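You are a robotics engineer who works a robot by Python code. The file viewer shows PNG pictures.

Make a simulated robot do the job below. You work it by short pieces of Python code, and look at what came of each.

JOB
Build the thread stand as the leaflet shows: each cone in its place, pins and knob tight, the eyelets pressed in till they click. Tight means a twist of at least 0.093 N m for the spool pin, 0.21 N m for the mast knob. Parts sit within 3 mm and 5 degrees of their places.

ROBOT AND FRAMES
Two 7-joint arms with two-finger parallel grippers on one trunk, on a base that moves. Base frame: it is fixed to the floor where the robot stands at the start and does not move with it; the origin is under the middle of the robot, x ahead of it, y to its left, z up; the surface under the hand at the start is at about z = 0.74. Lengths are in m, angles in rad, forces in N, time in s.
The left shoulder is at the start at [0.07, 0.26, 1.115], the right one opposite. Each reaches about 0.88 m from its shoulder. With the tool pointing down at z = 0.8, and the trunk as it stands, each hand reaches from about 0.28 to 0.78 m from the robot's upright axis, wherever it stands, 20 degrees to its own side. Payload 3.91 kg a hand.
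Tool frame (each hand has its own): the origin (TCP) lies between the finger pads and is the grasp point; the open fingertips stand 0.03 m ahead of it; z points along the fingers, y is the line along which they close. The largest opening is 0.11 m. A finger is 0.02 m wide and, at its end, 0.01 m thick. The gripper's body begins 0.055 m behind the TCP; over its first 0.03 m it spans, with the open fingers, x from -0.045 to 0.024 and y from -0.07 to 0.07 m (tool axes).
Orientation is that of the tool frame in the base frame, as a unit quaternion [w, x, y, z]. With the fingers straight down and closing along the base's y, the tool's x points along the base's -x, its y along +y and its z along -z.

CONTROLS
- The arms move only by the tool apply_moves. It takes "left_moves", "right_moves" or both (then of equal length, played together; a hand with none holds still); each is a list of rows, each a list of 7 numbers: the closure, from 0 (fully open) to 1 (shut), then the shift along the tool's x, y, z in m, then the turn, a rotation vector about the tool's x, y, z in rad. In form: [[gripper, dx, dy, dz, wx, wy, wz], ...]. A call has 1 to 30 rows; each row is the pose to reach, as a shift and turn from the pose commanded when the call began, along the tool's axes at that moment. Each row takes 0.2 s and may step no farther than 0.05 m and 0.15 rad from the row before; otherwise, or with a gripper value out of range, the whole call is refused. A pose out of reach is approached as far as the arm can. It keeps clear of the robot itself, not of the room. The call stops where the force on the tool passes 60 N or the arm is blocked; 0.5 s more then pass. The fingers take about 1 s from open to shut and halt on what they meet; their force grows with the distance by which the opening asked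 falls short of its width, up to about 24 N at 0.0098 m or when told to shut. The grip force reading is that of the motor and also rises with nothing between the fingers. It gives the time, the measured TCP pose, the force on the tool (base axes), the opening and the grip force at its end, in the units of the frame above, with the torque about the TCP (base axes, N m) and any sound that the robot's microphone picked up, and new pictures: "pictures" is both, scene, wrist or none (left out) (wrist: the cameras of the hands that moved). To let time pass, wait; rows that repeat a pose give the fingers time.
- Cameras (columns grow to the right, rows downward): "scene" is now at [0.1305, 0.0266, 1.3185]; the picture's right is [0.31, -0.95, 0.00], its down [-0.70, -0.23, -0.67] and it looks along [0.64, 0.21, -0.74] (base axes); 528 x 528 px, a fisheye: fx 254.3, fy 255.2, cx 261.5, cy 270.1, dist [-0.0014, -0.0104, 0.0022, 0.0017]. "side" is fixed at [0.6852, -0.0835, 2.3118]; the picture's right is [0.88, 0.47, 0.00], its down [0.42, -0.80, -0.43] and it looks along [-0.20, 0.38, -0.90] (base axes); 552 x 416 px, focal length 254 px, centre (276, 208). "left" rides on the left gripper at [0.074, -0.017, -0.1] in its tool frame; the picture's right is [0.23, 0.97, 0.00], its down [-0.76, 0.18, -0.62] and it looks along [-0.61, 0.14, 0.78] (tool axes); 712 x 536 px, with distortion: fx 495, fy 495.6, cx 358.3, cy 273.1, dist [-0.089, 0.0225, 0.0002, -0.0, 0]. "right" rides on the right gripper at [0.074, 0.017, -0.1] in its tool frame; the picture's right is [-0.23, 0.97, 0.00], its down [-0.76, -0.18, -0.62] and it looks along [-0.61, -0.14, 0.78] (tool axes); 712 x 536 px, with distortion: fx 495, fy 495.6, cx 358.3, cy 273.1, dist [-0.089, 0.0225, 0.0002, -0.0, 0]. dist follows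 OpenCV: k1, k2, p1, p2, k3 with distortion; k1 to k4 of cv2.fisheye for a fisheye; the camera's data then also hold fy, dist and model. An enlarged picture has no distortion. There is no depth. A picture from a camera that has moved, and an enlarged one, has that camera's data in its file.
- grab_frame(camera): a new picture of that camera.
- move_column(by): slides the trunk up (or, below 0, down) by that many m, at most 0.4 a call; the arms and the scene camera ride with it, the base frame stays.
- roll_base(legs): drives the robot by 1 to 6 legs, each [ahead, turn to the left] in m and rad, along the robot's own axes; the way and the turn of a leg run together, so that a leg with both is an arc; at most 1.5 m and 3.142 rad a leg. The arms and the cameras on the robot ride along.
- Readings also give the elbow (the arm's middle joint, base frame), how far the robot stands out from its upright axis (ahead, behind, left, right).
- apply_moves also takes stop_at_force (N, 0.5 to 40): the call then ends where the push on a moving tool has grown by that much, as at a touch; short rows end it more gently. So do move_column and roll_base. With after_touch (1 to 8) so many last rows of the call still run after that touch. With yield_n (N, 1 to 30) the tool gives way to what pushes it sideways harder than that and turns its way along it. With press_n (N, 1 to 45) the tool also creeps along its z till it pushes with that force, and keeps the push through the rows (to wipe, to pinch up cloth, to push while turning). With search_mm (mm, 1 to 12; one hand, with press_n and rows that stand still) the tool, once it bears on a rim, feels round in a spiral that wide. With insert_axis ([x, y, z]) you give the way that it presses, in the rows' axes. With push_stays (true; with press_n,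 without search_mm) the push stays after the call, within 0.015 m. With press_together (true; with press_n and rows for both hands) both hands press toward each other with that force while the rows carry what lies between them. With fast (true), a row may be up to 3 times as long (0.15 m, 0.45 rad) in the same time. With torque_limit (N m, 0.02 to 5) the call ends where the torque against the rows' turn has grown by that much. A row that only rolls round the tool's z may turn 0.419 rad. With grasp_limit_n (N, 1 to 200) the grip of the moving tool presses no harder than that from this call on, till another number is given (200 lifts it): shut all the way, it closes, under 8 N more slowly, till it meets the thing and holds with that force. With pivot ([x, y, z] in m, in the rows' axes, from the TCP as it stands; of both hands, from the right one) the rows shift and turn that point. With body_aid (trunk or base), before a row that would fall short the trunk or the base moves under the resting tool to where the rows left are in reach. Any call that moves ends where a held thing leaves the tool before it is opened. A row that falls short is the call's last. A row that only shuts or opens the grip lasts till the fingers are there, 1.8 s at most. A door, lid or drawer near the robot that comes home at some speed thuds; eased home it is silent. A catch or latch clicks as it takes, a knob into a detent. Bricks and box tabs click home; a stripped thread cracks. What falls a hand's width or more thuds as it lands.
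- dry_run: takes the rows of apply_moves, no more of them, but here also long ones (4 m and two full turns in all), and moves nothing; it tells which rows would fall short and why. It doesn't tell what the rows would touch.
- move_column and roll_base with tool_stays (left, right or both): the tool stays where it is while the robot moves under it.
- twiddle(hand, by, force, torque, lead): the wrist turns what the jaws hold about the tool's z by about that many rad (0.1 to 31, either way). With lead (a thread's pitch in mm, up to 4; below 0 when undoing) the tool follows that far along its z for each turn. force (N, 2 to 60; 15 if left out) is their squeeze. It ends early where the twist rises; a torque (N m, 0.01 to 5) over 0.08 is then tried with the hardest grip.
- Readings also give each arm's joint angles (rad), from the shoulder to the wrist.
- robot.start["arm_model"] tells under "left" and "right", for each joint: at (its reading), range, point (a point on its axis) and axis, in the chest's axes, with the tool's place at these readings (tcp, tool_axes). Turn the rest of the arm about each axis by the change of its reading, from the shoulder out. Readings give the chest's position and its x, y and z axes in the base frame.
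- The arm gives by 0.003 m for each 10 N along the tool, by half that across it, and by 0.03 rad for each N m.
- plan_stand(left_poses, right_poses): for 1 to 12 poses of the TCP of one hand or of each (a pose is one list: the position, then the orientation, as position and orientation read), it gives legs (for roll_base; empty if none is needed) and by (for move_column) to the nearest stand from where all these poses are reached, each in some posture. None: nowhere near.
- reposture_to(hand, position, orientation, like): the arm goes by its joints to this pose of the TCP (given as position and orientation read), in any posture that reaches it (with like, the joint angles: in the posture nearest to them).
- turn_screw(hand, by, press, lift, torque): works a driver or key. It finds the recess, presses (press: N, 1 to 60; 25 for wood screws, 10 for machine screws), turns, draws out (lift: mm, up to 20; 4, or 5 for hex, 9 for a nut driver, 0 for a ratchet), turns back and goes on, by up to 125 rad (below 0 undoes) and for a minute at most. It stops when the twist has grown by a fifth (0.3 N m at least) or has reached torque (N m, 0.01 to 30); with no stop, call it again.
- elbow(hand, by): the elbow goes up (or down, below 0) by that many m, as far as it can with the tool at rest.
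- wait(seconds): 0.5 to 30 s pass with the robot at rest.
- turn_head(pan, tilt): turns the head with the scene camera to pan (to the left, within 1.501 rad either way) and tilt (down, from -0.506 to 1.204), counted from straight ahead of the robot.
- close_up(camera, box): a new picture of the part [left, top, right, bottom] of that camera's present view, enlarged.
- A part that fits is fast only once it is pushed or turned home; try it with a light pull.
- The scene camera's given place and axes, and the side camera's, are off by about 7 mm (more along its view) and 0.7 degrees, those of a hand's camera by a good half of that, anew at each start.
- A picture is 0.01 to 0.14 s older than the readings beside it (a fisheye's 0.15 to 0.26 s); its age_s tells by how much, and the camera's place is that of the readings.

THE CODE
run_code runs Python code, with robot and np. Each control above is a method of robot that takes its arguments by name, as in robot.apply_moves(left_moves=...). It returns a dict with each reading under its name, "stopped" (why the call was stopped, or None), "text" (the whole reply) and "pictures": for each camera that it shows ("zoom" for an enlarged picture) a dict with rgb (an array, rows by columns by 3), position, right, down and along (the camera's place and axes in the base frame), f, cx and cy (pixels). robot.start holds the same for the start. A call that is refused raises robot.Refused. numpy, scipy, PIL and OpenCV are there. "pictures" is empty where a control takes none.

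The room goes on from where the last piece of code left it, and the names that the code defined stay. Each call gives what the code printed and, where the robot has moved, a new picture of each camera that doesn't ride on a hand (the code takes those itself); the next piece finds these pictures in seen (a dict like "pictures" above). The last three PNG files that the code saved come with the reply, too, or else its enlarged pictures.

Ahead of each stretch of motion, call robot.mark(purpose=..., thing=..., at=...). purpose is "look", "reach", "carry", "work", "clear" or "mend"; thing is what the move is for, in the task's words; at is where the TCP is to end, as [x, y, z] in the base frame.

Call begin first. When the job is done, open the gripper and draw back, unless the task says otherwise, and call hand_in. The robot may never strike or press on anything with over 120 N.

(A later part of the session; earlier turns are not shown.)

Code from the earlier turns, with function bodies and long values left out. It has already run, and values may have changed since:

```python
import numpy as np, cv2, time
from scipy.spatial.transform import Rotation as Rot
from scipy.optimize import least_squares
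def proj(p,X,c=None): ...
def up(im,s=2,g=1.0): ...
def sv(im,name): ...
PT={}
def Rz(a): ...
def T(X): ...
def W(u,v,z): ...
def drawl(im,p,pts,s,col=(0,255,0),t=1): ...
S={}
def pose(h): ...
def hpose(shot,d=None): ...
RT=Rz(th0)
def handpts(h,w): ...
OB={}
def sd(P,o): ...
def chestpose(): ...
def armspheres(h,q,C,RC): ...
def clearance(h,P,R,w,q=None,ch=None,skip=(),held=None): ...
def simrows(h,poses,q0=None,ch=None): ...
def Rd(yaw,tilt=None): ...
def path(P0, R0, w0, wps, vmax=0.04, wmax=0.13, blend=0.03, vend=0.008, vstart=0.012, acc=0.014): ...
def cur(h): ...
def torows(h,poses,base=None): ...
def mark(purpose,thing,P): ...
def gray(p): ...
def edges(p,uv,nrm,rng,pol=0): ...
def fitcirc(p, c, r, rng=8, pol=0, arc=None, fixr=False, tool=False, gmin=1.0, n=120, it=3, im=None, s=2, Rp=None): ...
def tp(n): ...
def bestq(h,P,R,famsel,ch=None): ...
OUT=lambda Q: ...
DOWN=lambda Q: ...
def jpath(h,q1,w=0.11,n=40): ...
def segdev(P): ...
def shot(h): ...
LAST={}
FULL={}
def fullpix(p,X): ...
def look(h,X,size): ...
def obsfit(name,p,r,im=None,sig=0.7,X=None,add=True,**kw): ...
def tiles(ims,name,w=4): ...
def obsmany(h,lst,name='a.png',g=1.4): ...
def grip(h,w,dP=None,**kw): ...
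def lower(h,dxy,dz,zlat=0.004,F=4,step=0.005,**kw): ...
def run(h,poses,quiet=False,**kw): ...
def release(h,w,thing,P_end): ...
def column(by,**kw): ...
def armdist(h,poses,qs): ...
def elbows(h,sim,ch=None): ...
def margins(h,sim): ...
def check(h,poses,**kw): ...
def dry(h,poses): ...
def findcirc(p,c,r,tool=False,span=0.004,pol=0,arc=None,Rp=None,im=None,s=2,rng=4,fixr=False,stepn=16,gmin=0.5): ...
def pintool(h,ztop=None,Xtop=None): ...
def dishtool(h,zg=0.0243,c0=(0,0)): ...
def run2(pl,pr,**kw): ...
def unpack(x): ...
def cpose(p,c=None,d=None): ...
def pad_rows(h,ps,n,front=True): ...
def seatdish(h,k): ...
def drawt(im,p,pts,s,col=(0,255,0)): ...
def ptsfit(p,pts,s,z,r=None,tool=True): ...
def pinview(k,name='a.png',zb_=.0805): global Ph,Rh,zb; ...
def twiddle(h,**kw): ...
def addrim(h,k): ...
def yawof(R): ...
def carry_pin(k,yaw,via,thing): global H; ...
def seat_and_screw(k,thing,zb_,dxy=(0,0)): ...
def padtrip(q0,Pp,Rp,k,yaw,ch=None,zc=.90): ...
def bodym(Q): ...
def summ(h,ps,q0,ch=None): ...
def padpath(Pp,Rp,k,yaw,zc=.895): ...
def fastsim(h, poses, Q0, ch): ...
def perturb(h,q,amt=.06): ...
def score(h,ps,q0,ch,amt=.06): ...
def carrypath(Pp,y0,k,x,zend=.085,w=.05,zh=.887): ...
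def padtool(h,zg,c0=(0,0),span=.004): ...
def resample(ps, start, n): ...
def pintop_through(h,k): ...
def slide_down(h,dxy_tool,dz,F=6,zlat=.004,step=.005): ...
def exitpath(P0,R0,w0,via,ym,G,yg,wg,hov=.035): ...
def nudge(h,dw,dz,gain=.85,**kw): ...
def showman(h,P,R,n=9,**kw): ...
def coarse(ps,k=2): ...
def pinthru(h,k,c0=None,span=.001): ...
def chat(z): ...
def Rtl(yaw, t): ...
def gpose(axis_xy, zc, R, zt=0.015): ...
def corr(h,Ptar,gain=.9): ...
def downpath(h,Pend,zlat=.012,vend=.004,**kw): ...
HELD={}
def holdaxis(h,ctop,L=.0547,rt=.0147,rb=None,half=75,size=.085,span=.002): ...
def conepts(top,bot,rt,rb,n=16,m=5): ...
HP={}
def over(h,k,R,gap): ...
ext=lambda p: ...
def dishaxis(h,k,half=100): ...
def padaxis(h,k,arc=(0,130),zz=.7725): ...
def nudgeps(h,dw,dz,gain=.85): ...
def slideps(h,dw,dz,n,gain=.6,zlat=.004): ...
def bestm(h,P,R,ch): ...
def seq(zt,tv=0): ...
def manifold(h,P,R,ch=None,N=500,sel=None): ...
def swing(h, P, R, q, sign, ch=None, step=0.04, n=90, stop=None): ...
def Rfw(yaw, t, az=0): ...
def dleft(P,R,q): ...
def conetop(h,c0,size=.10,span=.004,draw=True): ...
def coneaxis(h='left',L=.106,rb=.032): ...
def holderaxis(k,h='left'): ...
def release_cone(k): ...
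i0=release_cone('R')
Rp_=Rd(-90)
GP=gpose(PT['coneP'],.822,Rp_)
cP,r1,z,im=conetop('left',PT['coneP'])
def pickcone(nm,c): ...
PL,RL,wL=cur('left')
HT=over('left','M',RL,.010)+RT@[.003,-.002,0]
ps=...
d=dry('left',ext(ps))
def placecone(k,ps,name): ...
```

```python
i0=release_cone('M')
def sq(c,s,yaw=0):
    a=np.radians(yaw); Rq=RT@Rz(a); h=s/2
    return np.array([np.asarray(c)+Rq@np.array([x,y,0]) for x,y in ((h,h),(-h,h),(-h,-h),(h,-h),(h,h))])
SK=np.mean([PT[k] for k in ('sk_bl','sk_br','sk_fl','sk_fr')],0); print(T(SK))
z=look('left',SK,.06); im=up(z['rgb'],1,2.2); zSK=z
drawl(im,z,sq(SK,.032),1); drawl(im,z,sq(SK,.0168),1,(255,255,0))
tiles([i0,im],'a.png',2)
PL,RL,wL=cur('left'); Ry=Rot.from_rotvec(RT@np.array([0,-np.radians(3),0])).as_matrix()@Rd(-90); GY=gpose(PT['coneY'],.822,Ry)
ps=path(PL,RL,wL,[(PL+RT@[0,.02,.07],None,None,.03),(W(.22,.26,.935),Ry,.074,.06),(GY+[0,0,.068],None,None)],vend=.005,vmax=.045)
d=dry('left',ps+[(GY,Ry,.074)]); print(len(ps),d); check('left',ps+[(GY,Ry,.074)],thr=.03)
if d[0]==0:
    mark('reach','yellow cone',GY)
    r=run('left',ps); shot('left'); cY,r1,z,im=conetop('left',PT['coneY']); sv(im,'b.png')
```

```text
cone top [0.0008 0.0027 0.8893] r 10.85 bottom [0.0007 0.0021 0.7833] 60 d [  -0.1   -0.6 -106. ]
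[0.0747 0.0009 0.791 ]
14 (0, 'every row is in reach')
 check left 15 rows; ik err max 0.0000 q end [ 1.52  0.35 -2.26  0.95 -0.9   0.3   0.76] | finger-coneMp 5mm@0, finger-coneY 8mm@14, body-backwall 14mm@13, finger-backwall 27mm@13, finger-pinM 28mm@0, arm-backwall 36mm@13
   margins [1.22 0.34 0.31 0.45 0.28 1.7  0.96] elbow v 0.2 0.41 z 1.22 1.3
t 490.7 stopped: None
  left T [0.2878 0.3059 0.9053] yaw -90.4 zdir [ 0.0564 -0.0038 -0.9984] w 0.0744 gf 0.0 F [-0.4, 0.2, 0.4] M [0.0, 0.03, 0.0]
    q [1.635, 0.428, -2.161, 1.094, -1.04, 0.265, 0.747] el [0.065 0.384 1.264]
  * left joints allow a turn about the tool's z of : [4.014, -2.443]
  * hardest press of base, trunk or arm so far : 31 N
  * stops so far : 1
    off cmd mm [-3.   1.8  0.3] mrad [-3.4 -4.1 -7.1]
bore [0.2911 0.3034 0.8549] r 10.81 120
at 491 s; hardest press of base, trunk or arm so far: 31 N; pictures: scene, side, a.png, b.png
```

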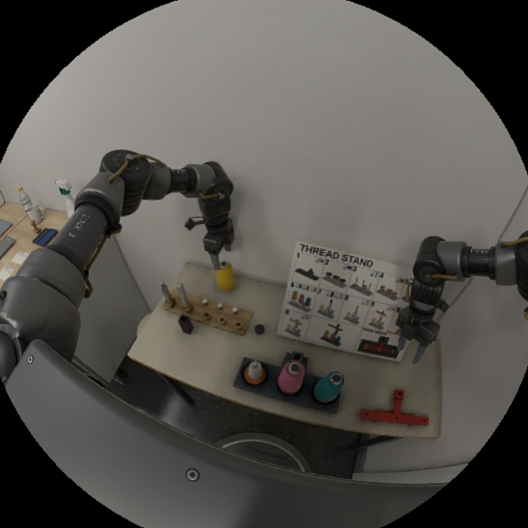

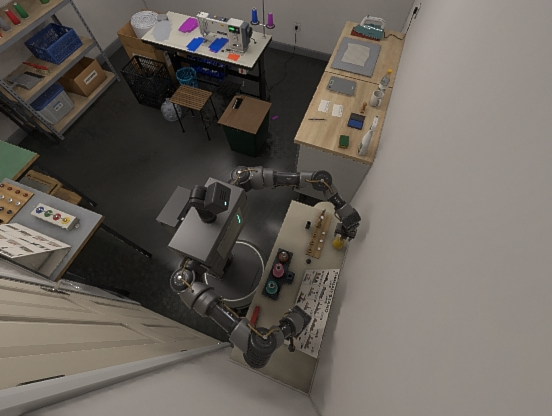

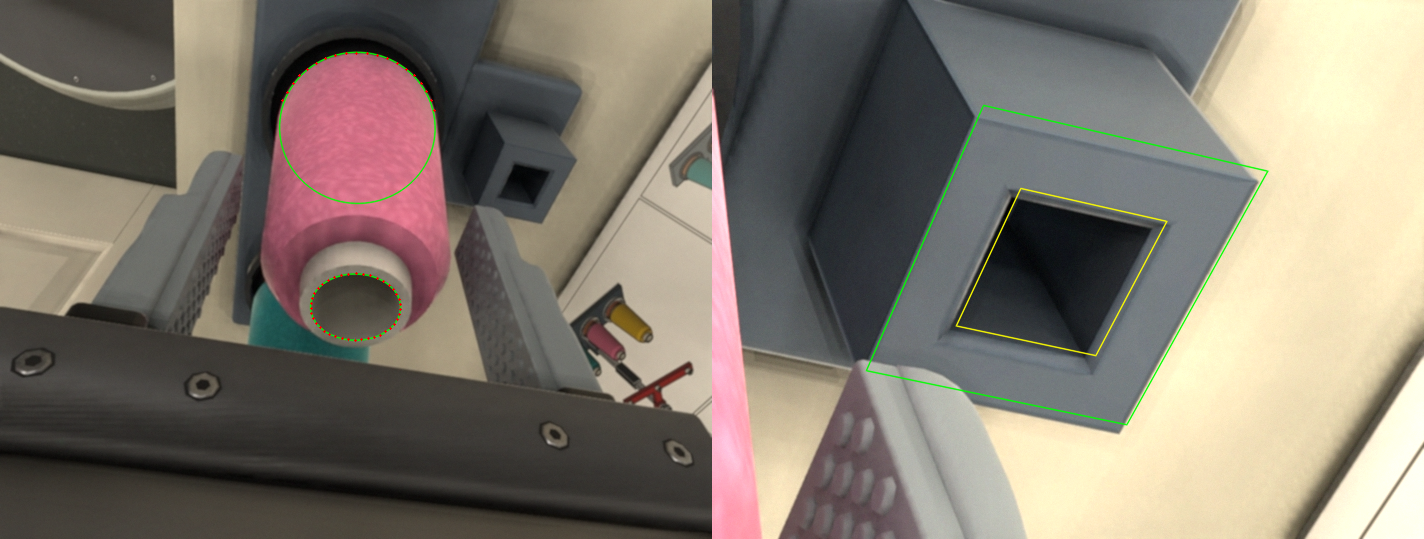

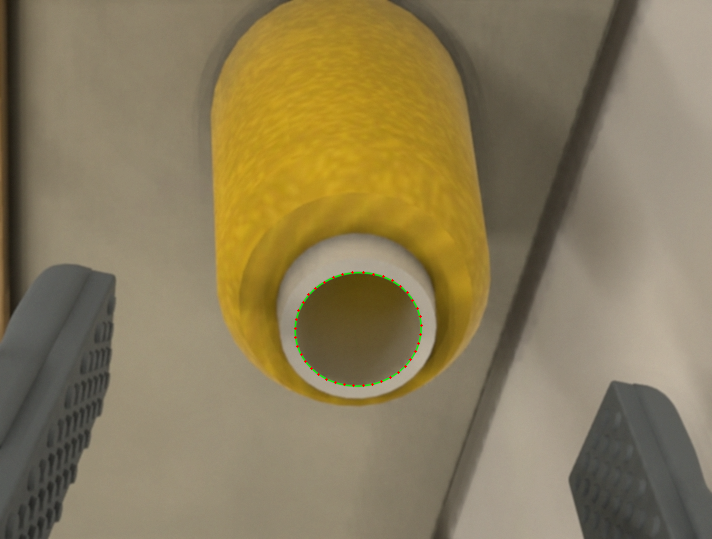

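```python
pickcone('coneY',cY)
PL,RL,wL=cur('left'); HT=over('left','L',RL,.010)+RT@[.003,-.001,0]
ps=path(PL,RL,wL,[(PL+RT@[-.008,-.005,.075],None,None,.04),(W(.13,.2,HT[2]+.008),None,None,.06),(HT+[0,0,.012],None,None,.012),(HT,None,None)],vend=.005)
d=dry('left',ext(ps)); print(len(ps),d); check('left',ps,held=HP['left'],thr=.03)
```

```text
t 491.9 stopped: None
  left T [0.2897 0.3034 0.8389] yaw -90.4 zdir [ 0.0566 -0.001  -0.9984] w 0.0744 gf 0.1 F [-0.4, 0.6, -0.6] M [0.0, 0.02, 0.02]
    q [1.496, 0.37, -2.173, 0.944, -0.955, 0.257, 0.705] el [0.07  0.364 1.212]
  * left joints allow a turn about the tool's z of : [3.84, -2.793]
  * hardest press of base, trunk or arm so far : 31 N
  * stops so far : 1
    off cmd mm [-2.9  1.1  2. ] mrad [-0.6 -4.3 -7.1]
bore [0.2922 0.3025 0.8549] r 10.98 119
axis in tool [-0.0009  0.0005  0.0242]
t 492.9 stopped: None
  left T [0.2911 0.3036 0.839 ] yaw -90.4 zdir [ 0.0579 -0.0025 -0.9983] w 0.0515 gf 23.4 F [-0.1, 0.6, 0.1] M [-0.03, -0.04, -0.03]
    q [1.496, 0.37, -2.173, 0.944, -0.955, 0.257, 0.705] el [0.071 0.366 1.215]
  * left joints allow a turn about the tool's z of : [3.84, -2.793]
  * hardest press of base, trunk or arm so far : 31 N
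  * stops so far : 1
    off cmd mm [-1.5  1.3  2.1] mrad [-2.1 -5.6 -7.1]
bore [0.2933 0.3028 0.8549] r 10.87 119
(array([-0.0003,  0.0031, -0.0157]), array([-0.    , -0.0035,  0.0991]))
cone top [0.2932 0.3032 0.8554] r 10.86 bottom [0.293  0.3025 0.7494] 60 d [  -0.2   -0.7 -106. ]
14 (0, 'every row is in reach')
 check left 14 rows; ik err max 0.0001 q end [ 1.72  0.2  -1.91  2.31 -1.27 -0.14  2.08] | body-backwall 14mm@0, held-table 15mm@0, held-pinL 21mm@10, arm-backwall 36mm@0
   margins [1.22 0.6  0.4  0.2  0.19 1.74 0.92] elbow v 0.3 0.42 z 1.22 1.31
at 493 s; hardest press of base, trunk or arm so far: 31 N; pictures: scene, side, a.png
```

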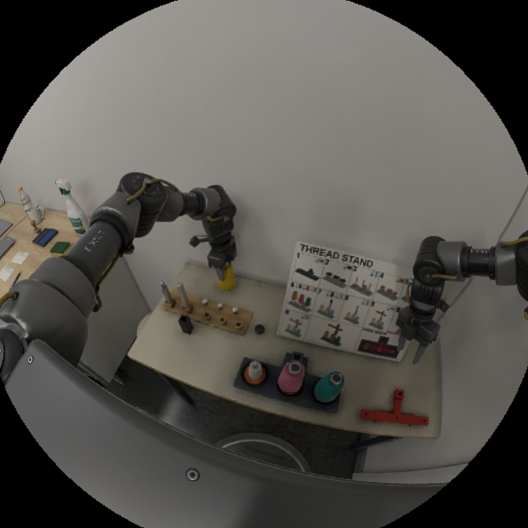

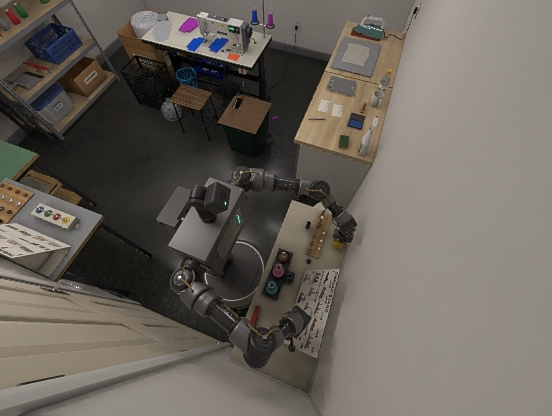

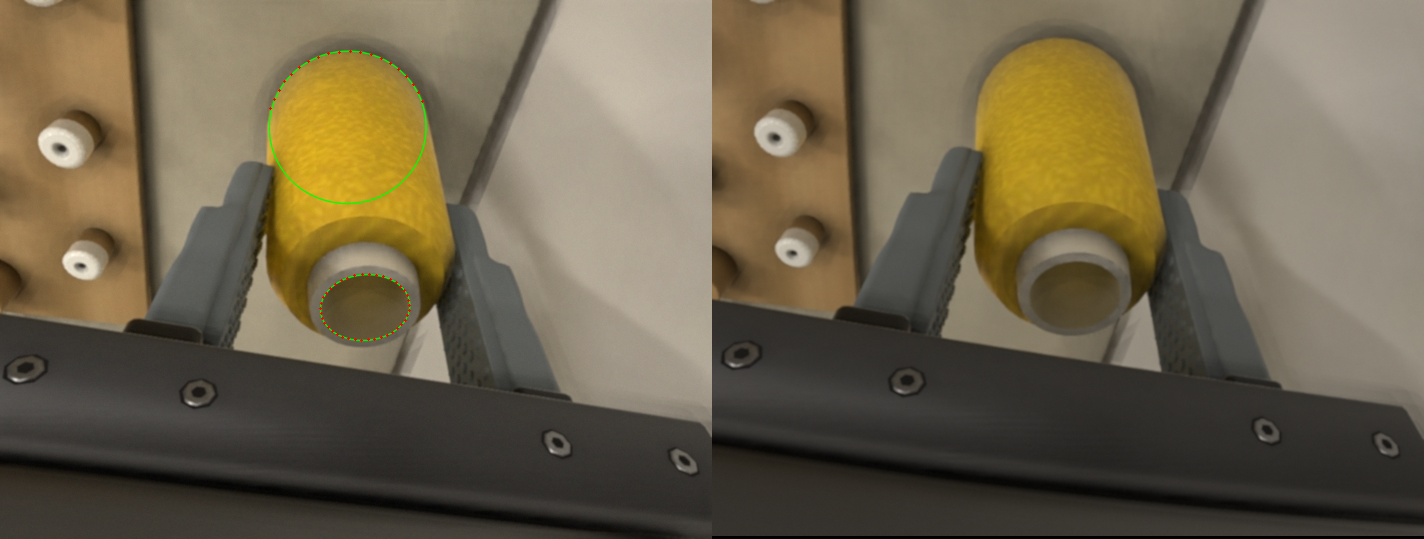

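```python
placecone('L',ps,'yellow cone')
```

```text
t 496.1 stopped: None
  left T [-0.0043  0.1012  0.9593] yaw -90.4 zdir [ 0.0566 -0.001  -0.9984] w 0.0515 gf 23.9 F [0.1, 0.1, -0.8] M [0.0, 0.01, 0.02]
    q [1.773, 0.175, -1.983, 2.328, -1.187, -0.154, 2.105] el [0.083 0.288 1.321]
  * left joints allow a turn about the tool's z of : [5.061, -0.873]
  * hardest press of base, trunk or arm so far : 31 N
  * stops so far : 1
    off cmd mm [-5.3  1.   0.5] mrad [-0.6 -4.3 -7.1]
cone top [-0.002   0.1011  0.9761] r 10.85 bottom [-0.0024  0.1007  0.8701] 59 d [  -0.4   -0.4 -106. ]
holder base [-0.0007  0.1002  0.7742] 60 pad [-0.0018  0.1     0.7742] 50 map [-0.0001  0.1013  0.7694]
[   1.5   -0.7 -148.9]
t 500.5 stopped: stopped in row 17 (left hand): the force on the tool changed by as much as was asked; the commanded pose now lies on the row's line, as far along as the tool got
  left T [-0.0008  0.1015  0.8727] yaw -90.4 zdir [ 0.0564 -0.0038 -0.9984] w 0.0515 gf 23.9 F [0.4, -0.1, 0.3] M [-0.02, 0.03, 0.0]
    q [1.58, 0.166, -2.096, 2.182, -1.143, -0.337, 1.965] el [0.087 0.288 1.243]
  * left joints allow a turn about the tool's z of : [4.887, -1.047]
  * hardest press of base, trunk or arm so far : 31 N
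  * stops so far : 1
    off cmd mm [-3.2  1.9  2.7] mrad [-3.4 -4.1 -7.1]
cone top [0.0013 0.1018 0.8891] r 10.86 bottom [0.0008 0.1014 0.7831] 59 d [  -0.5   -0.4 -106. ]
at 501 s; hardest press of base, trunk or arm so far: 31 N; pictures: scene, side, a.png
```

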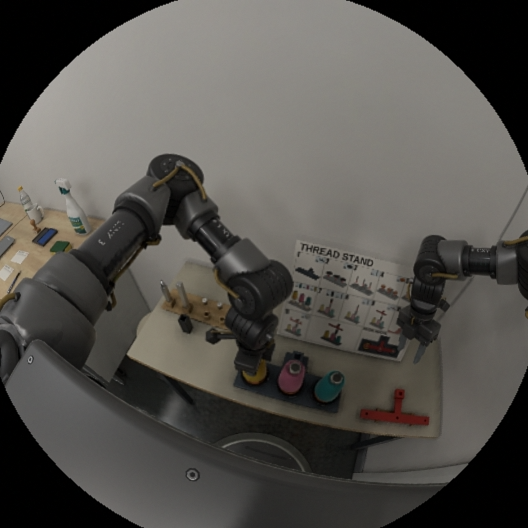

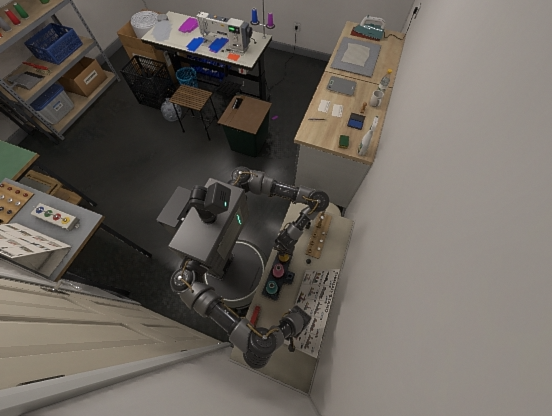

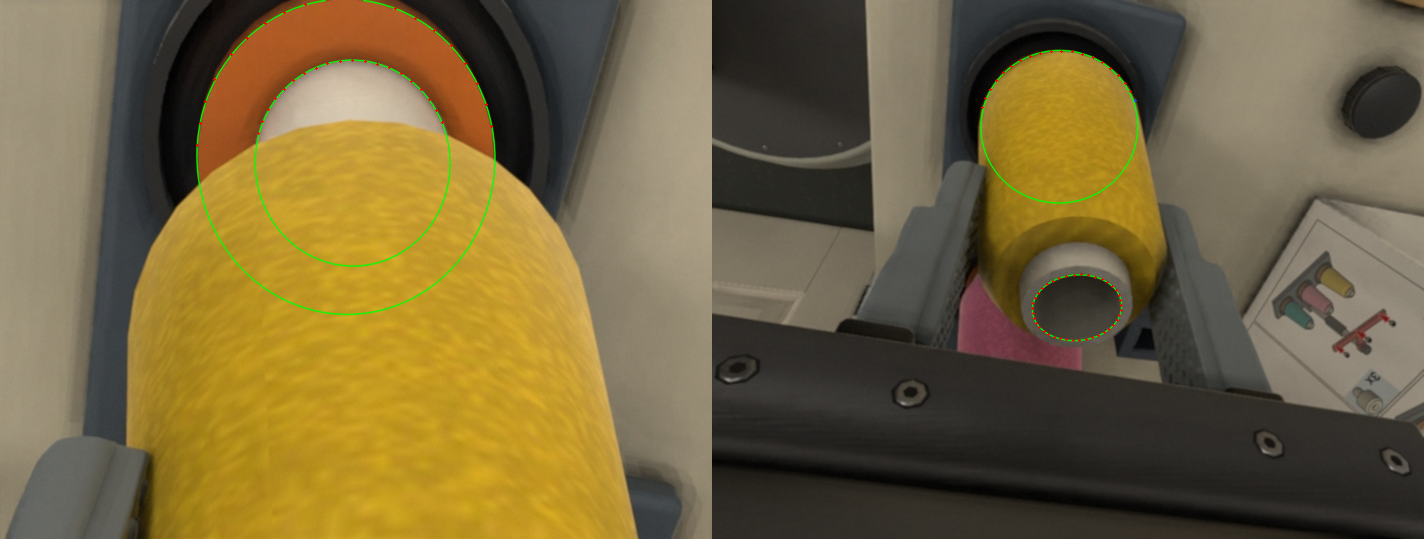

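```python
i0=release_cone('L')
shot('scene')
def lf(v,s): # point on the leaflet: v along the table, s 0 (bottom) .. 1 (top)
    return W(.155+.151*s,v,.74+.264*s)
ims=[up(look('scene',lf(v,s),.11)['rgb'],1,1.2) for v,s in ((-.045,.45),(-.13,.45),(-.215,.45),(-.30,.45),(.04,.16),(-.10,.16))]
tiles(ims[:4],'a.png',2); tiles(ims[4:],'b.png',2)
```

```text
cone top [0.0008 0.1018 0.889 ] r 10.87 bottom [0.0007 0.1015 0.783 ] 59 d [  -0.1   -0.3 -106. ]
at 501 s; hardest press of base, trunk or arm so far: 31 N; pictures: scene, side, a.png, b.png
```

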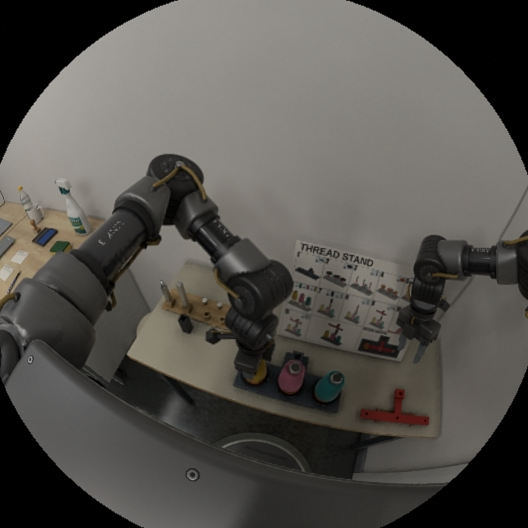

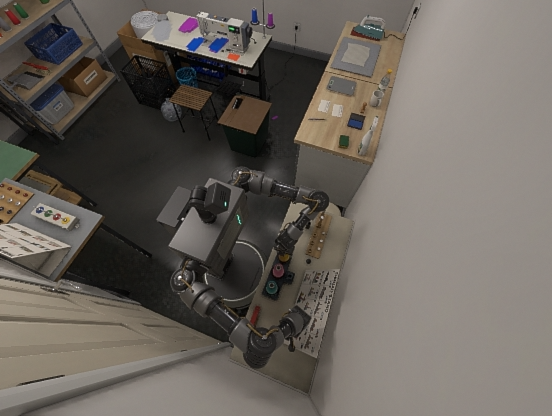

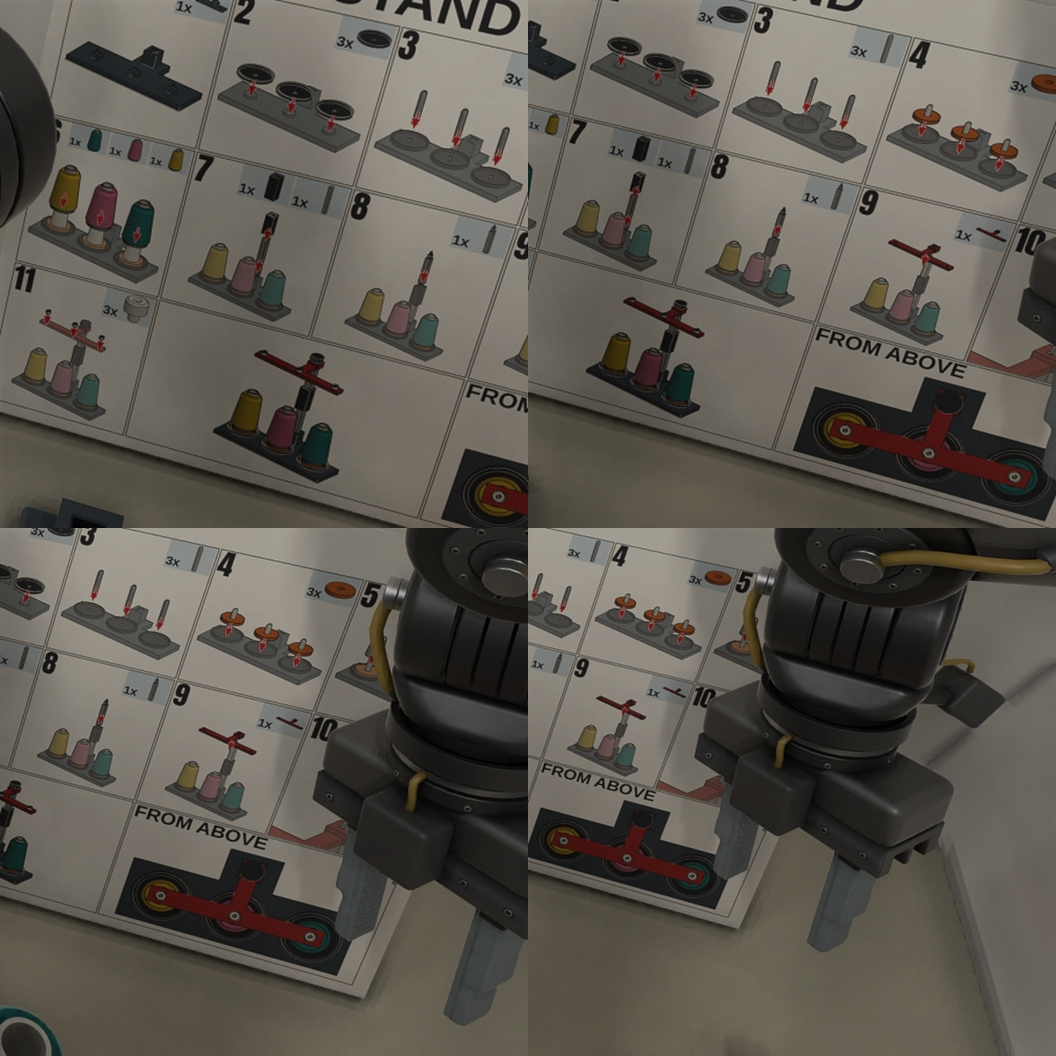

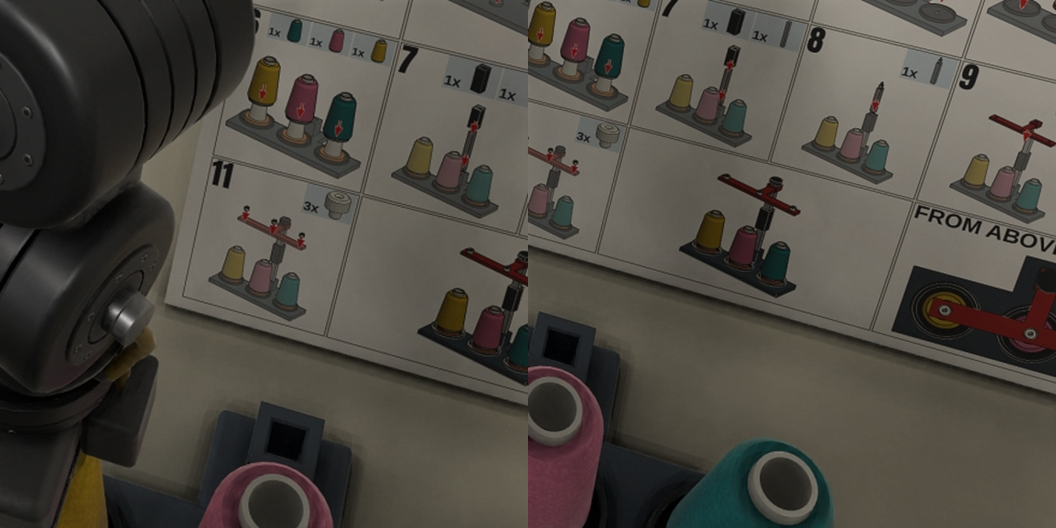

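```python
qr=np.array(S['right_joint angles']); PRk,RRk,_=cur('right'); ztn=S['chest position'][2]
for zt in (1.36,1.385):
    ch=chat(zt); print('==',zt)
    for nm,P,R in (('mastLo',W(.1434,.3857,.875),Rd(-90)),('sleeve',W(.079,.354,.81),Rd(-90)),('knob',W(.152,.135,.775),Rd(-90)),('eye1',W(.188,.23,.788),Rd(-90)),('eye3',W(.188,.34,.788),Rd(-90)),('top',W(.075,0,1.08),Rd(-90)),('eyeR',W(0,-.1,1.05),Rd(-90)),('eyeL',W(0,.1,1.05),Rd(-90))):
        Q,Et,m=manifold('left',P,R,ch=ch,N=300,sel=lambda Q:(Q[:,4]<.0)&(Q[:,2]<-1.2))
        if len(Q): s=np.minimum(m,bodym(Q)); i=s.argmax(); print(nm,'%.2f'%s[i],Q[i].round(2))
        else: print(nm,'none')
    for tl in (15,20,25):
        Rg=Rtl(180,tl); G=W(.036,-.332,.76)-Rg@[0,0,.02]; P2=PRk+[0,0,zt-ztn]
        p2=path(P2,RRk,.05,[(G+[0,0,.06],Rg,None,.03),(G,None,None)])+path(G,Rg,.03,[(G+[0,0,.04],None,None,.03),(W(.11,-.27,.90),None,None,.08),(W(.11,-.17,1.07),None,None,.05),(W(.08,0,1.08),None,None)])
        check('right',p2,q0=qr,ch=ch,thr=.03,skip=('redarm',))
```

```text
== 1.36
mastLo 0.50 [ 1.32  0.78 -1.97  1.44 -0.97 -0.1   0.68]
sleeve 0.60 [ 1.14  0.77 -1.96  1.54 -0.86 -0.28  0.74]
knob 0.52 [ 1.1   0.17 -1.95  1.03 -0.95 -0.17  0.91]
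eye1 0.55 [ 1.15  0.32 -1.97  0.98 -0.92 -0.06  0.74]
eye3 0.59 [ 1.14  0.5  -1.96  0.96 -0.87  0.    0.56]
top 0.37 [ 1.85 -0.03 -2.01  1.83 -1.07  0.16  1.86]
eyeR 0.13 [ 1.63 -0.28 -1.8   1.71 -1.32  0.02  1.99]
eyeL 0.25 [ 1.74  0.2  -1.98  2.26 -1.17 -0.11  2.02]
 check right 27 rows; ik err max 0.0001 q end [ 1.84 -0.09 -2.08  1.58 -1.01  0.52  0.09] | finger-table 8mm@10, arm-rwall 8mm@7
   margins [1.1  0.31 0.04 0.78 0.3  1.48 2.44] elbow v -0.43 -0.21 z 1.25 1.45
 check right 27 rows; ik err max 0.0001 q end [ 1.82 -0.1  -2.09  1.5  -1.03  0.63  0.03] | finger-table 7mm@10, arm-rwall 20mm@6, cam-leaf 28mm@10
   margins [1.11 0.3  0.03 0.86 0.3  1.37 2.42] elbow v -0.42 -0.2 z 1.24 1.45
 check right 27 rows; ik err max 0.0001 q end [ 1.8  -0.12 -2.11  1.42 -1.05  0.74 -0.03] | finger-table 6mm@10, cam-leaf 15mm@10, arm-rwall 33mm@6
   margins [1.13 0.28 0.01 0.94 0.3  1.26 2.39] elbow v -0.41 -0.2 z 1.23 1.44
== 1.385
mastLo 0.53 [ 1.26  0.75 -1.96  1.37 -0.93 -0.11  0.64]
sleeve 0.63 [ 1.08  0.75 -1.94  1.45 -0.82 -0.28  0.69]
knob 0.53 [ 1.05  0.13 -1.95  0.91 -0.91 -0.15  0.84]
eye1 0.58 [ 1.09  0.27 -1.95  0.85 -0.89 -0.04  0.68]
eye3 0.60 [ 1.09  0.44 -1.96  0.83 -0.84  0.04  0.51]
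top 0.37 [ 1.77 -0.03 -2.    1.8  -1.1   0.1   1.83]
eyeR 0.12 [ 1.56 -0.28 -1.82  1.67 -1.32 -0.03  1.96]
eyeL 0.29 [ 1.69  0.18 -2.03  2.23 -1.14 -0.17  1.99]
 check right 27 rows; ik err max 0.0001 q end [ 1.79 -0.1  -2.11  1.55 -0.99  0.49  0.08] | finger-table 8mm@10, arm-rwall 17mm@7
   margins [1.15 0.3  0.03 0.81 0.31 1.52 2.43] elbow v -0.42 -0.2 z 1.25 1.46
 check right 27 rows; ik err max 0.0001 q end [ 1.77 -0.11 -2.12  1.48 -1.01  0.6   0.02] | finger-table 7mm@10, cam-leaf 28mm@10, arm-rwall 28mm@6
   margins [1.16 0.29 0.02 0.89 0.3  1.41 2.41] elbow v -0.41 -0.2 z 1.24 1.45
 check right 27 rows; ik err max 0.0001 q end [ 1.74 -0.13 -2.12  1.39 -1.06  0.7  -0.06] | finger-table 6mm@10, cam-leaf 15mm@10, arm-rwall 39mm@5
   margins [1.19 0.27 0.01 0.95 0.3  1.3  2.36] elbow v -0.4 -0.19 z 1.23 1.44
at 501 s; hardest press of base, trunk or arm so far: 31 N; pictures: none, as the robot has not moved
```

```python
mark('clear','yellow cone',pose('left')[0]+[0,0,1.40-ztn])
r=column(1.40-ztn)
PL,RL,wL=cur('left'); Rm=Rd(-90); GM=np.array([*PT['mastLo'][:2],.875])
ps=path(PL,RL,wL,[(W(.125,.345,.965),Rm,.036,.05),(GM+[0,0,.056]+RT@[.003,0,0],None,None)],vend=.005)
d=dry('left',ps+[(GM,Rm,.036)]); print(len(ps),d); check('left',ps+[(GM,Rm,.036)],thr=.03)
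if d[0]==0:
    mark('reach','lower mast',GM)
    r=run('left',ps); shot('left')
    z=look('left',PT['mastLo'],.04); im=up(z['rgb'],1,1.4); drawl(im,z,sq(PT['mastLo'],.016),1)
    tiles([im,FULL['left']['rgb']],'a.png',2)
```

```text
column None [0.2014, 0.1659, 1.3971]
11 (0, 'every row is in reach')
 check left 12 rows; ik err max 0.0001 q end [ 1.37  0.68 -2.28  1.37 -0.73 -0.01  0.77] | finger-mastLo 6mm@11
   margins [1.38 0.61 0.29 0.35 0.34 1.69 1.1 ] elbow v 0.31 0.49 z 1.32 1.39
t 506.1 stopped: None
  left T [0.1441 0.3879 0.9309] yaw -90.0 zdir [ 0.0043  0.0011 -1.    ] w 0.0356 gf 0.0 F [0.9, -0.8, 0.2] M [0.02, -0.01, 0.01]
    q [1.415, 0.778, -2.115, 1.492, -0.909, -0.065, 0.738] el [-0.004  0.499  1.344]
  * left joints allow a turn about the tool's z of : [3.84, -2.443]
  * hardest press of base, trunk or arm so far : 31 N
  * stops so far : 1
    off cmd mm [-2.3  2.2 -0.1] mrad [ 1.1 -4.3 -0.1]
at 506 s; hardest press of base, trunk or arm so far: 31 N; pictures: scene, side, a.png
```

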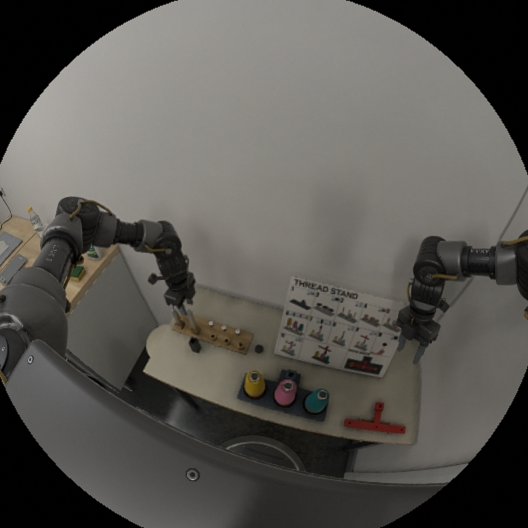

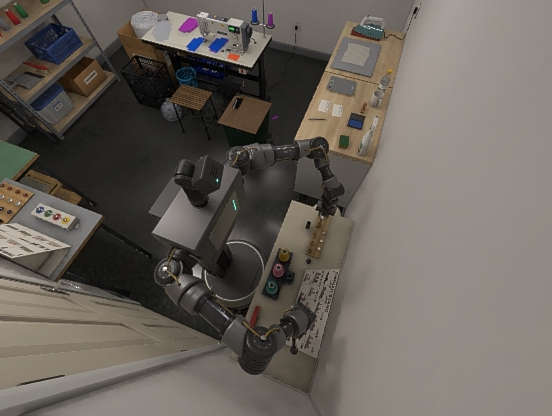

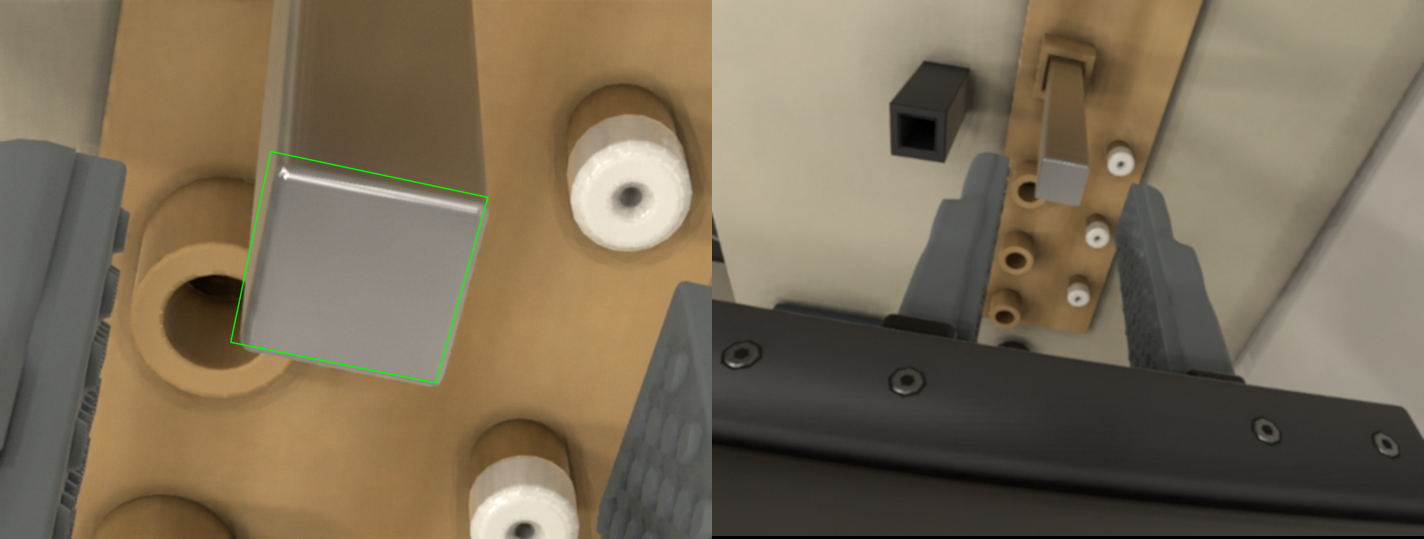

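```python
cM=PT['mastLo']+RT@[.0003,-.0005,0]
Ph,Rh=hpose(LAST['left']); e=corr('left',np.array([*cM[:2],.875])+Rh@[.0008,0,0],.85); ps=downpath('left',e,zlat=.014); print(dry('left',ps))
r=run('left',ps); shot('left')
def drawbar(im,z,top,ax,L,s=.016,yaw=0,col=(0,255,0)):
    A=sq(top,s,yaw); B=A-np.asarray(ax)*L
    drawl(im,z,A,1,col); drawl(im,z,B,1,col)
    for a,b in zip(A[:4],B[:4]): drawl(im,z,[a,b],1,col)
z=look('left',cM-[0,0,.035],.12); im=up(z['rgb'],1,1.3); drawbar(im,z,cM,[0,0,1],.125)
z2=look('left',cM,.04); im2=up(z2['rgb'],1,1.3); drawl(im2,z2,sq(cM,.016),1)
Ph,Rh=hpose(LAST['left']); print(Rh.T@(cM-Ph))
tiles([im,im2],'a.png',2)
```

```text
(0, 'every row is in reach')
t 507.3 stopped: None
  left T [0.1424 0.3861 0.8757] yaw -90.0 zdir [ 0.0015  0.0013 -1.    ] w 0.0356 gf 0.2 F [0.2, 0.2, 0.2] M [-0.01, 0.01, 0.0]
    q [1.288, 0.709, -2.112, 1.332, -0.817, -0.054, 0.679] el [0.001 0.477 1.306]
  * left joints allow a turn about the tool's z of : [3.84, -2.618]
  * hardest press of base, trunk or arm so far : 31 N
  * stops so far : 1
    off cmd mm [-3.7  2.5  0.8] mrad [ 1.3 -1.5 -0.1]
[-0.0006  0.0001 -0.0116]
at 507 s; hardest press of base, trunk or arm so far: 31 N; pictures: scene, side, a.png
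```

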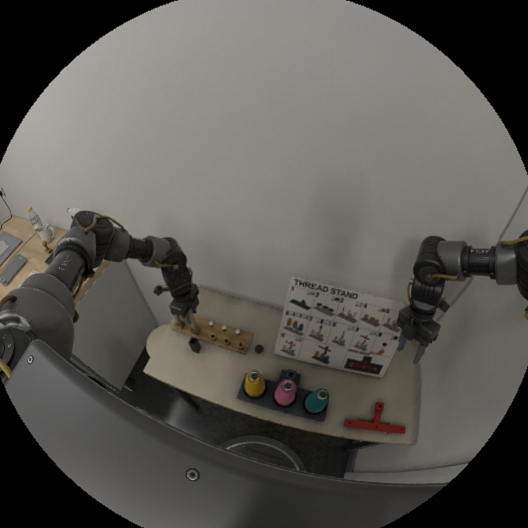

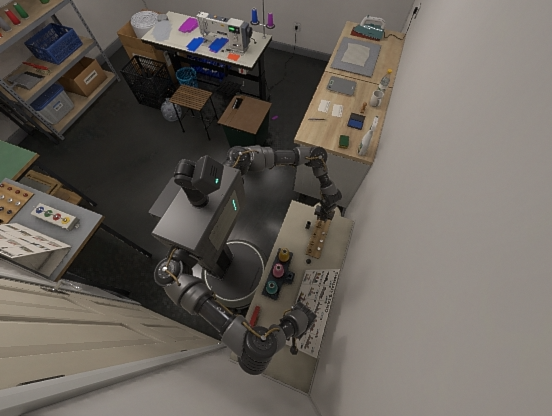

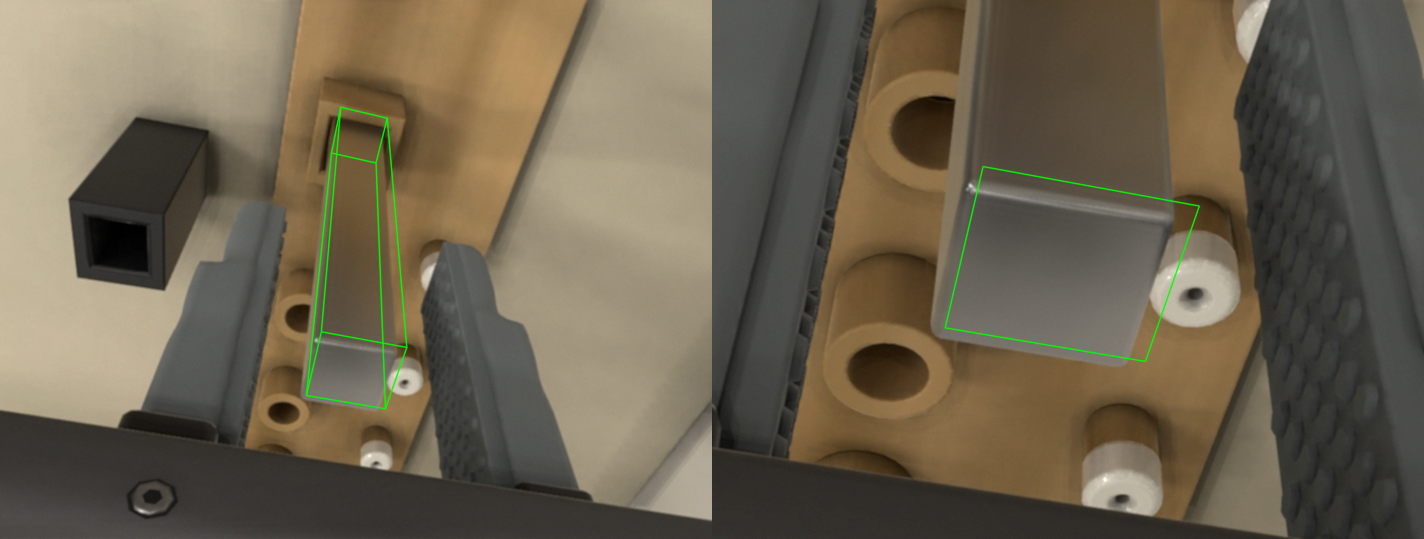

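```python
r=grip('left',.004); shot('left')
from scipy.ndimage import map_coordinates, gaussian_filter
def fitedges(p,segfun,x0,rng=6,it=3,sig=1.2,im=None,xs=None,n=14,grid=None,pj=None,gmin=.6,trim=.12):
    pj=pj or (lambda X:proj(p,X))
    G=gaussian_filter(p['rgb'].astype(float),(sig,sig,0)); gy,gx=np.gradient(G,axis=(0,1)); H_,W_=G.shape[:2]
    t=np.linspace(trim,1-trim,n)
    def samp(x):
        S_=np.array(segfun(x)); X=S_[:,0,None]+(S_[:,1]-S_[:,0])[:,None]*t[None,:,None]
        uv=pj(X.reshape(-1,3)).reshape(len(S_),n,2); d=uv[:,-1]-uv[:,0]; d/=np.linalg.norm(d,axis=1)[:,None]
        N=np.repeat(np.c_[-d[:,1],d[:,0]],n,0); return uv.reshape(-1,2),N
    def gn(uv,N):
        c=[uv[...,1]-.5,uv[...,0]-.5]
        return np.sqrt(sum((map_coordinates(gx[...,k],c,order=1)*N[...,0]+map_coordinates(gy[...,k],c,order=1)*N[...,1])**2 for k in range(3))/3)
    x=np.array(x0,float)
    if grid is not None:
        best=None
        for dx in grid:
            s_=np.sqrt(gn(*samp(x+dx))).sum()
            if best is None or s_>best[0]: best=(s_,x+dx)
        x=best[1]
    for k in range(it):
        uv,N=samp(x); o=np.arange(-rng,rng+.01,.5); g=gn(uv[:,None]+o[None,:,None]*N[:,None],N[:,None])
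        i=g.argmax(1); ok=(i>0)&(i<len(o)-1)&(g.max(1)>gmin)&(uv[:,0]>3)&(uv[:,0]<W_-3)&(uv[:,1]>3)&(uv[:,1]<H_-3); i=i.clip(1,len(o)-2); r_=np.arange(len(i))
        a,b,c=g[r_,i-1],g[r_,i],g[r_,i+1]; off=o[i]+.25*(a-c)/np.minimum(a-2*b+c,-1e-9); pts=uv+off[:,None]*N
        so=least_squares(lambda y:((samp(y)[0]-pts)*N).sum(1)[ok],x,loss='soft_l1',f_scale=.7,x_scale=xs if xs is not None else 1e-3); x=so.x
    if im is not None:
        for a,b in segfun(x):
            uvl=pj(np.array([a,b]))-.5; cv2.polylines(im,[np.round(uvl*16).astype(np.int32)],False,(0,255,0),1,cv2.LINE_AA,4)
        for q_ in pts[ok]: cv2.circle(im,(int(q_[0]),int(q_[1])),1,(255,0,0),-1)
    return x,int(ok.sum()),float(np.median(np.abs(so.fun)))
def sqsegs(c,s,yaw=0,which=(0,1,2,3)):
    A=sq(c,s,yaw); return [(A[i],A[i+1]) for i in which]   # 0: left(+v) edge, 1: front, 2: right, 3: back
def g2(span=.003,step=.0005,n=3): return [np.r_[a,b,np.zeros(n-2)] for a in np.arange(-span,span+1e-9,step) for b in np.arange(-span,span+1e-9,step)]
Ph,Rh=hpose(LAST['left']); c0=Ph+Rh@[-.0015,0,-.0112]
z=look('left',c0-[0,0,.03],.11); im=up(z['rgb'],1,1.3)
def barsegs(x,c0,L,s=.016):
    top=c0+RT@[x[0],x[1],0]; bot=top+RT@[x[2],x[3],-L]; A=sq(top,s); B=sq(bot,s)
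    return [(A[0],B[0]),(A[2],A[2]+(B[2]-A[2])*.3),(A[2]-[0,0,.0004],A[3]-[0,0,.0004]),(A[3]-[0,0,.0004],A[0]-[0,0,.0004])]
x,n,e=fitedges(z,lambda y:barsegs([y[0],y[1],y[2],0],c0,.115),[0,0,0],im=im,rng=5,grid=g2(.002)); print(x*1e3,n,e)
top=c0+RT@[x[0],x[1],0]; print(T(top),Rh.T@(top-Ph)); sv(im,'a.png')
```

```text
t 508.1 stopped: None
  left T [0.1436 0.3862 0.8759] yaw -90.1 zdir [ 0.  0. -1.] w 0.0156 gf 23.9 F [-1.6, -0.6, 0.6] M [0.01, 0.08, 0.01]
    q [1.29, 0.709, -2.112, 1.332, -0.82, -0.051, 0.679] el [0.001 0.477 1.306]
  * left joints allow a turn about the tool's z of : [3.84, -2.618]
  * hardest press of base, trunk or arm so far : 31 N
  * stops so far : 1
    off cmd mm [-2.5  2.6  1. ] mrad [ 0.   0.  -1.4]
[ 1.6952 -0.7206  0.6394] 35 0.3951785555252657
[0.1453 0.3841 0.8869] [-0.0022  0.0017 -0.0112]
at 508 s; hardest press of base, trunk or arm so far: 31 N; pictures: scene, side, a.png
```

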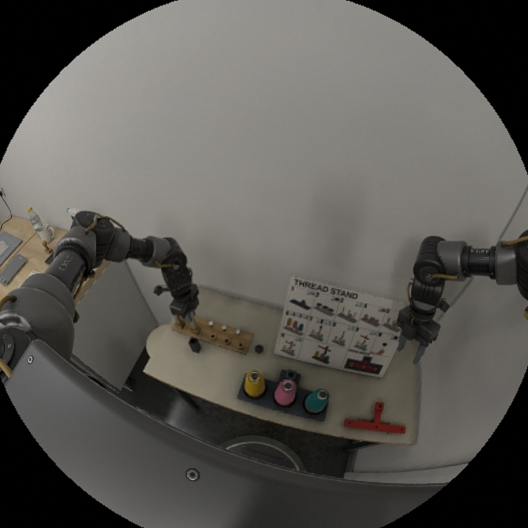

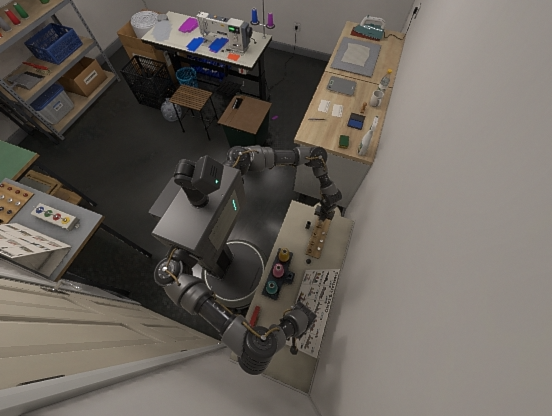

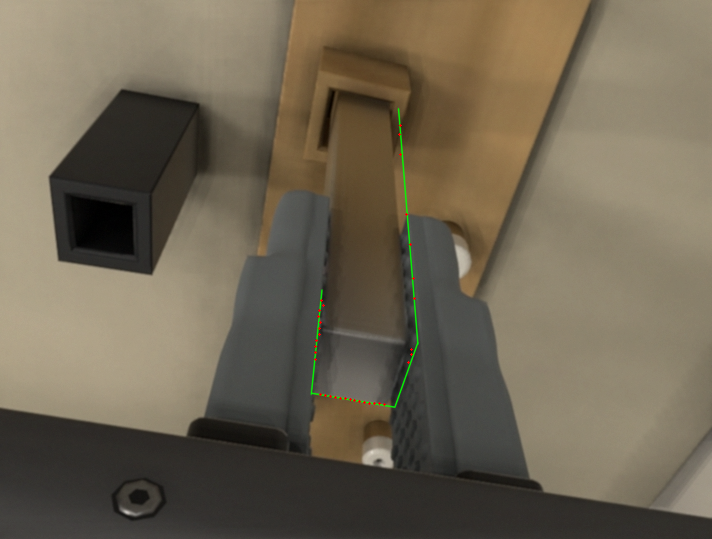

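```python
OB.pop('mastLo',None)
def boxpts(c,s,z0,z1,n=8):
    return np.array([[c[0]+a*s/2,c[1]+b*s/2,z] for a in (-1,0,1) for b in (-1,0,1) for z in np.linspace(z0,z1,n)])
HP['left']=boxpts((-.0017,0),.016,-.011,.132)
PL,RL,wL=cur('left'); HS=SK+[0,0,.012+.129]-RL@[-.0017,0,0]+RT@[.003,-.002,0]
ps=path(PL,RL,wL,[(PL+[0,0,.075],None,None,.03),(HS+[0,0,.014],None,None,.014),(HS,None,None)],vend=.005,vstart=.008,acc=.011)
d=dry('left',ps+[(HS-[0,0,.05],RL,wL)]); print(len(ps),d); check('left',ps,held=HP['left'],thr=.03); print([T(p[0]).round(3) for p in ps[:6]])
if d[0]==0:
    mark('carry','lower mast',HS-[0,0,.047])
    r=run('left',ps); shot('left'); shot('scene'); Ph,Rh=hpose(LAST['left'])
    bt=Ph+Rh@[-.0017,0,.129]; print(T(bt))
    z=look('left',SK+[0,0,.006],.06); im=up(z['rgb'],1,2); zS=z
    drawl(im,z,sq(SK,.032),1); drawl(im,z,sq(bt,.016),1,(255,255,0))
    zs=look('scene',SK+[0,0,.02],.09); im2=up(zs['rgb'],1,2)
    tiles([im,im2],'a.png',2); sv(FULL['left']['rgb'],'l.png')
```

```text
15 (0, 'every row is in reach')
Traceback (most recent call last):
  File "code156", line 7, in <module>
    d=dry('left',ps+[(HS-[0,0,.05],RL,wL)]); print(len(ps),d); check('left',ps,held=HP['left'],thr=.03); print([T(p[0]).round(3) for p in ps[:6]])
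                                                               ~~~~~^^^^^^^^^^^^^^^^^^^^^^^^^^^^^^^^^^^
  File "code48", line 6, in check
    sim=kw.pop('qs',None) or simrows(h,poses,kw.get('q0'),kw.get('ch')); q=_check(h,poses,qs=sim,**kw); E=elbows(h,sim,kw.get('ch'))
                                                                           ~~~~~~^^^^^^^^^^^^^^^^^^^^^
TypeError: boxpts() missing 2 required positional arguments: 'z0' and 'z1'
at 508 s; hardest press of base, trunk or arm so far: 31 N; pictures: scene, side
```

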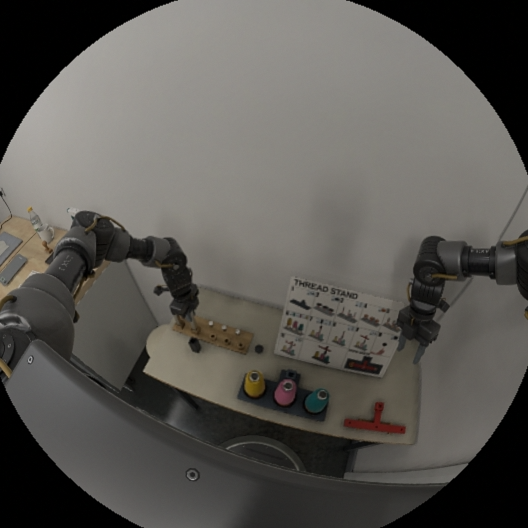

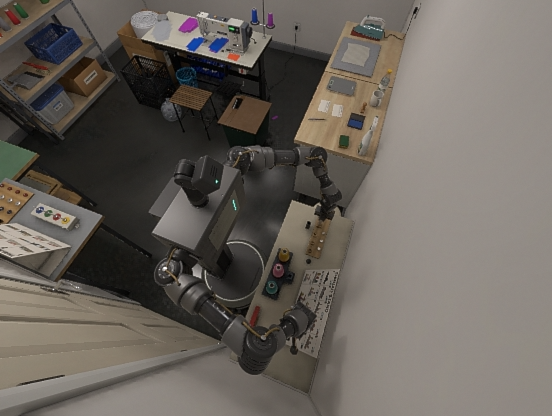

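```python
barpts=boxpts
def boxpts(lo,hi,d=.009):
    lo=np.array(lo,float); hi=np.array(hi,float); lo,hi=np.minimum(lo,hi),np.maximum(lo,hi)
    ax=[np.linspace(a,b,max(2,int(np.ceil((b-a)/d))+1)) for a,b in zip(lo,hi)]
    G=np.stack(np.meshgrid(*ax,indexing='ij'),-1).reshape(-1,3)
    return G[(np.isclose(G,lo)|np.isclose(G,hi)).any(1)]
for k,v in handpts('left',.05).items(): print(k,v.min(0).round(3),v.max(0).round(3),len(v))
d=dry('left',ps+[(HS-[0,0,.05],RL,wL)]); print(len(ps),d); check('left',ps,held=HP['left'],thr=.03); print([T(p[0]).round(3) for p in ps[:6]])
```

```text
finger [-0.012 -0.042 -0.055] [0.012 0.042 0.03 ] 588
body [-0.045 -0.07  -0.115] [ 0.03   0.07  -0.055] 1044
cam [ 0.055 -0.04  -0.135] [ 0.108  0.004 -0.088] 98
15 (0, 'every row is in reach')
 check left 15 rows; ik err max 0.0000 q end [ 1.31 -0.02 -1.95  1.46 -1.17 -0.22  1.5 ] | held-socket 9mm@14, held-rack 10mm@0, held-table 17mm@0
   margins [1.54 0.38 0.46 0.82 0.28 1.77 1.48] elbow v 0.21 0.5 z 1.29 1.35
[array([0.146, 0.384, 0.889]), array([0.146, 0.384, 0.913]), array([0.144, 0.373, 0.945]), array([0.137, 0.334, 0.949]), array([0.13 , 0.295, 0.949]), array([0.123, 0.255, 0.949])]
at 508 s; hardest press of base, trunk or arm so far: 31 N; pictures: scene, side
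```

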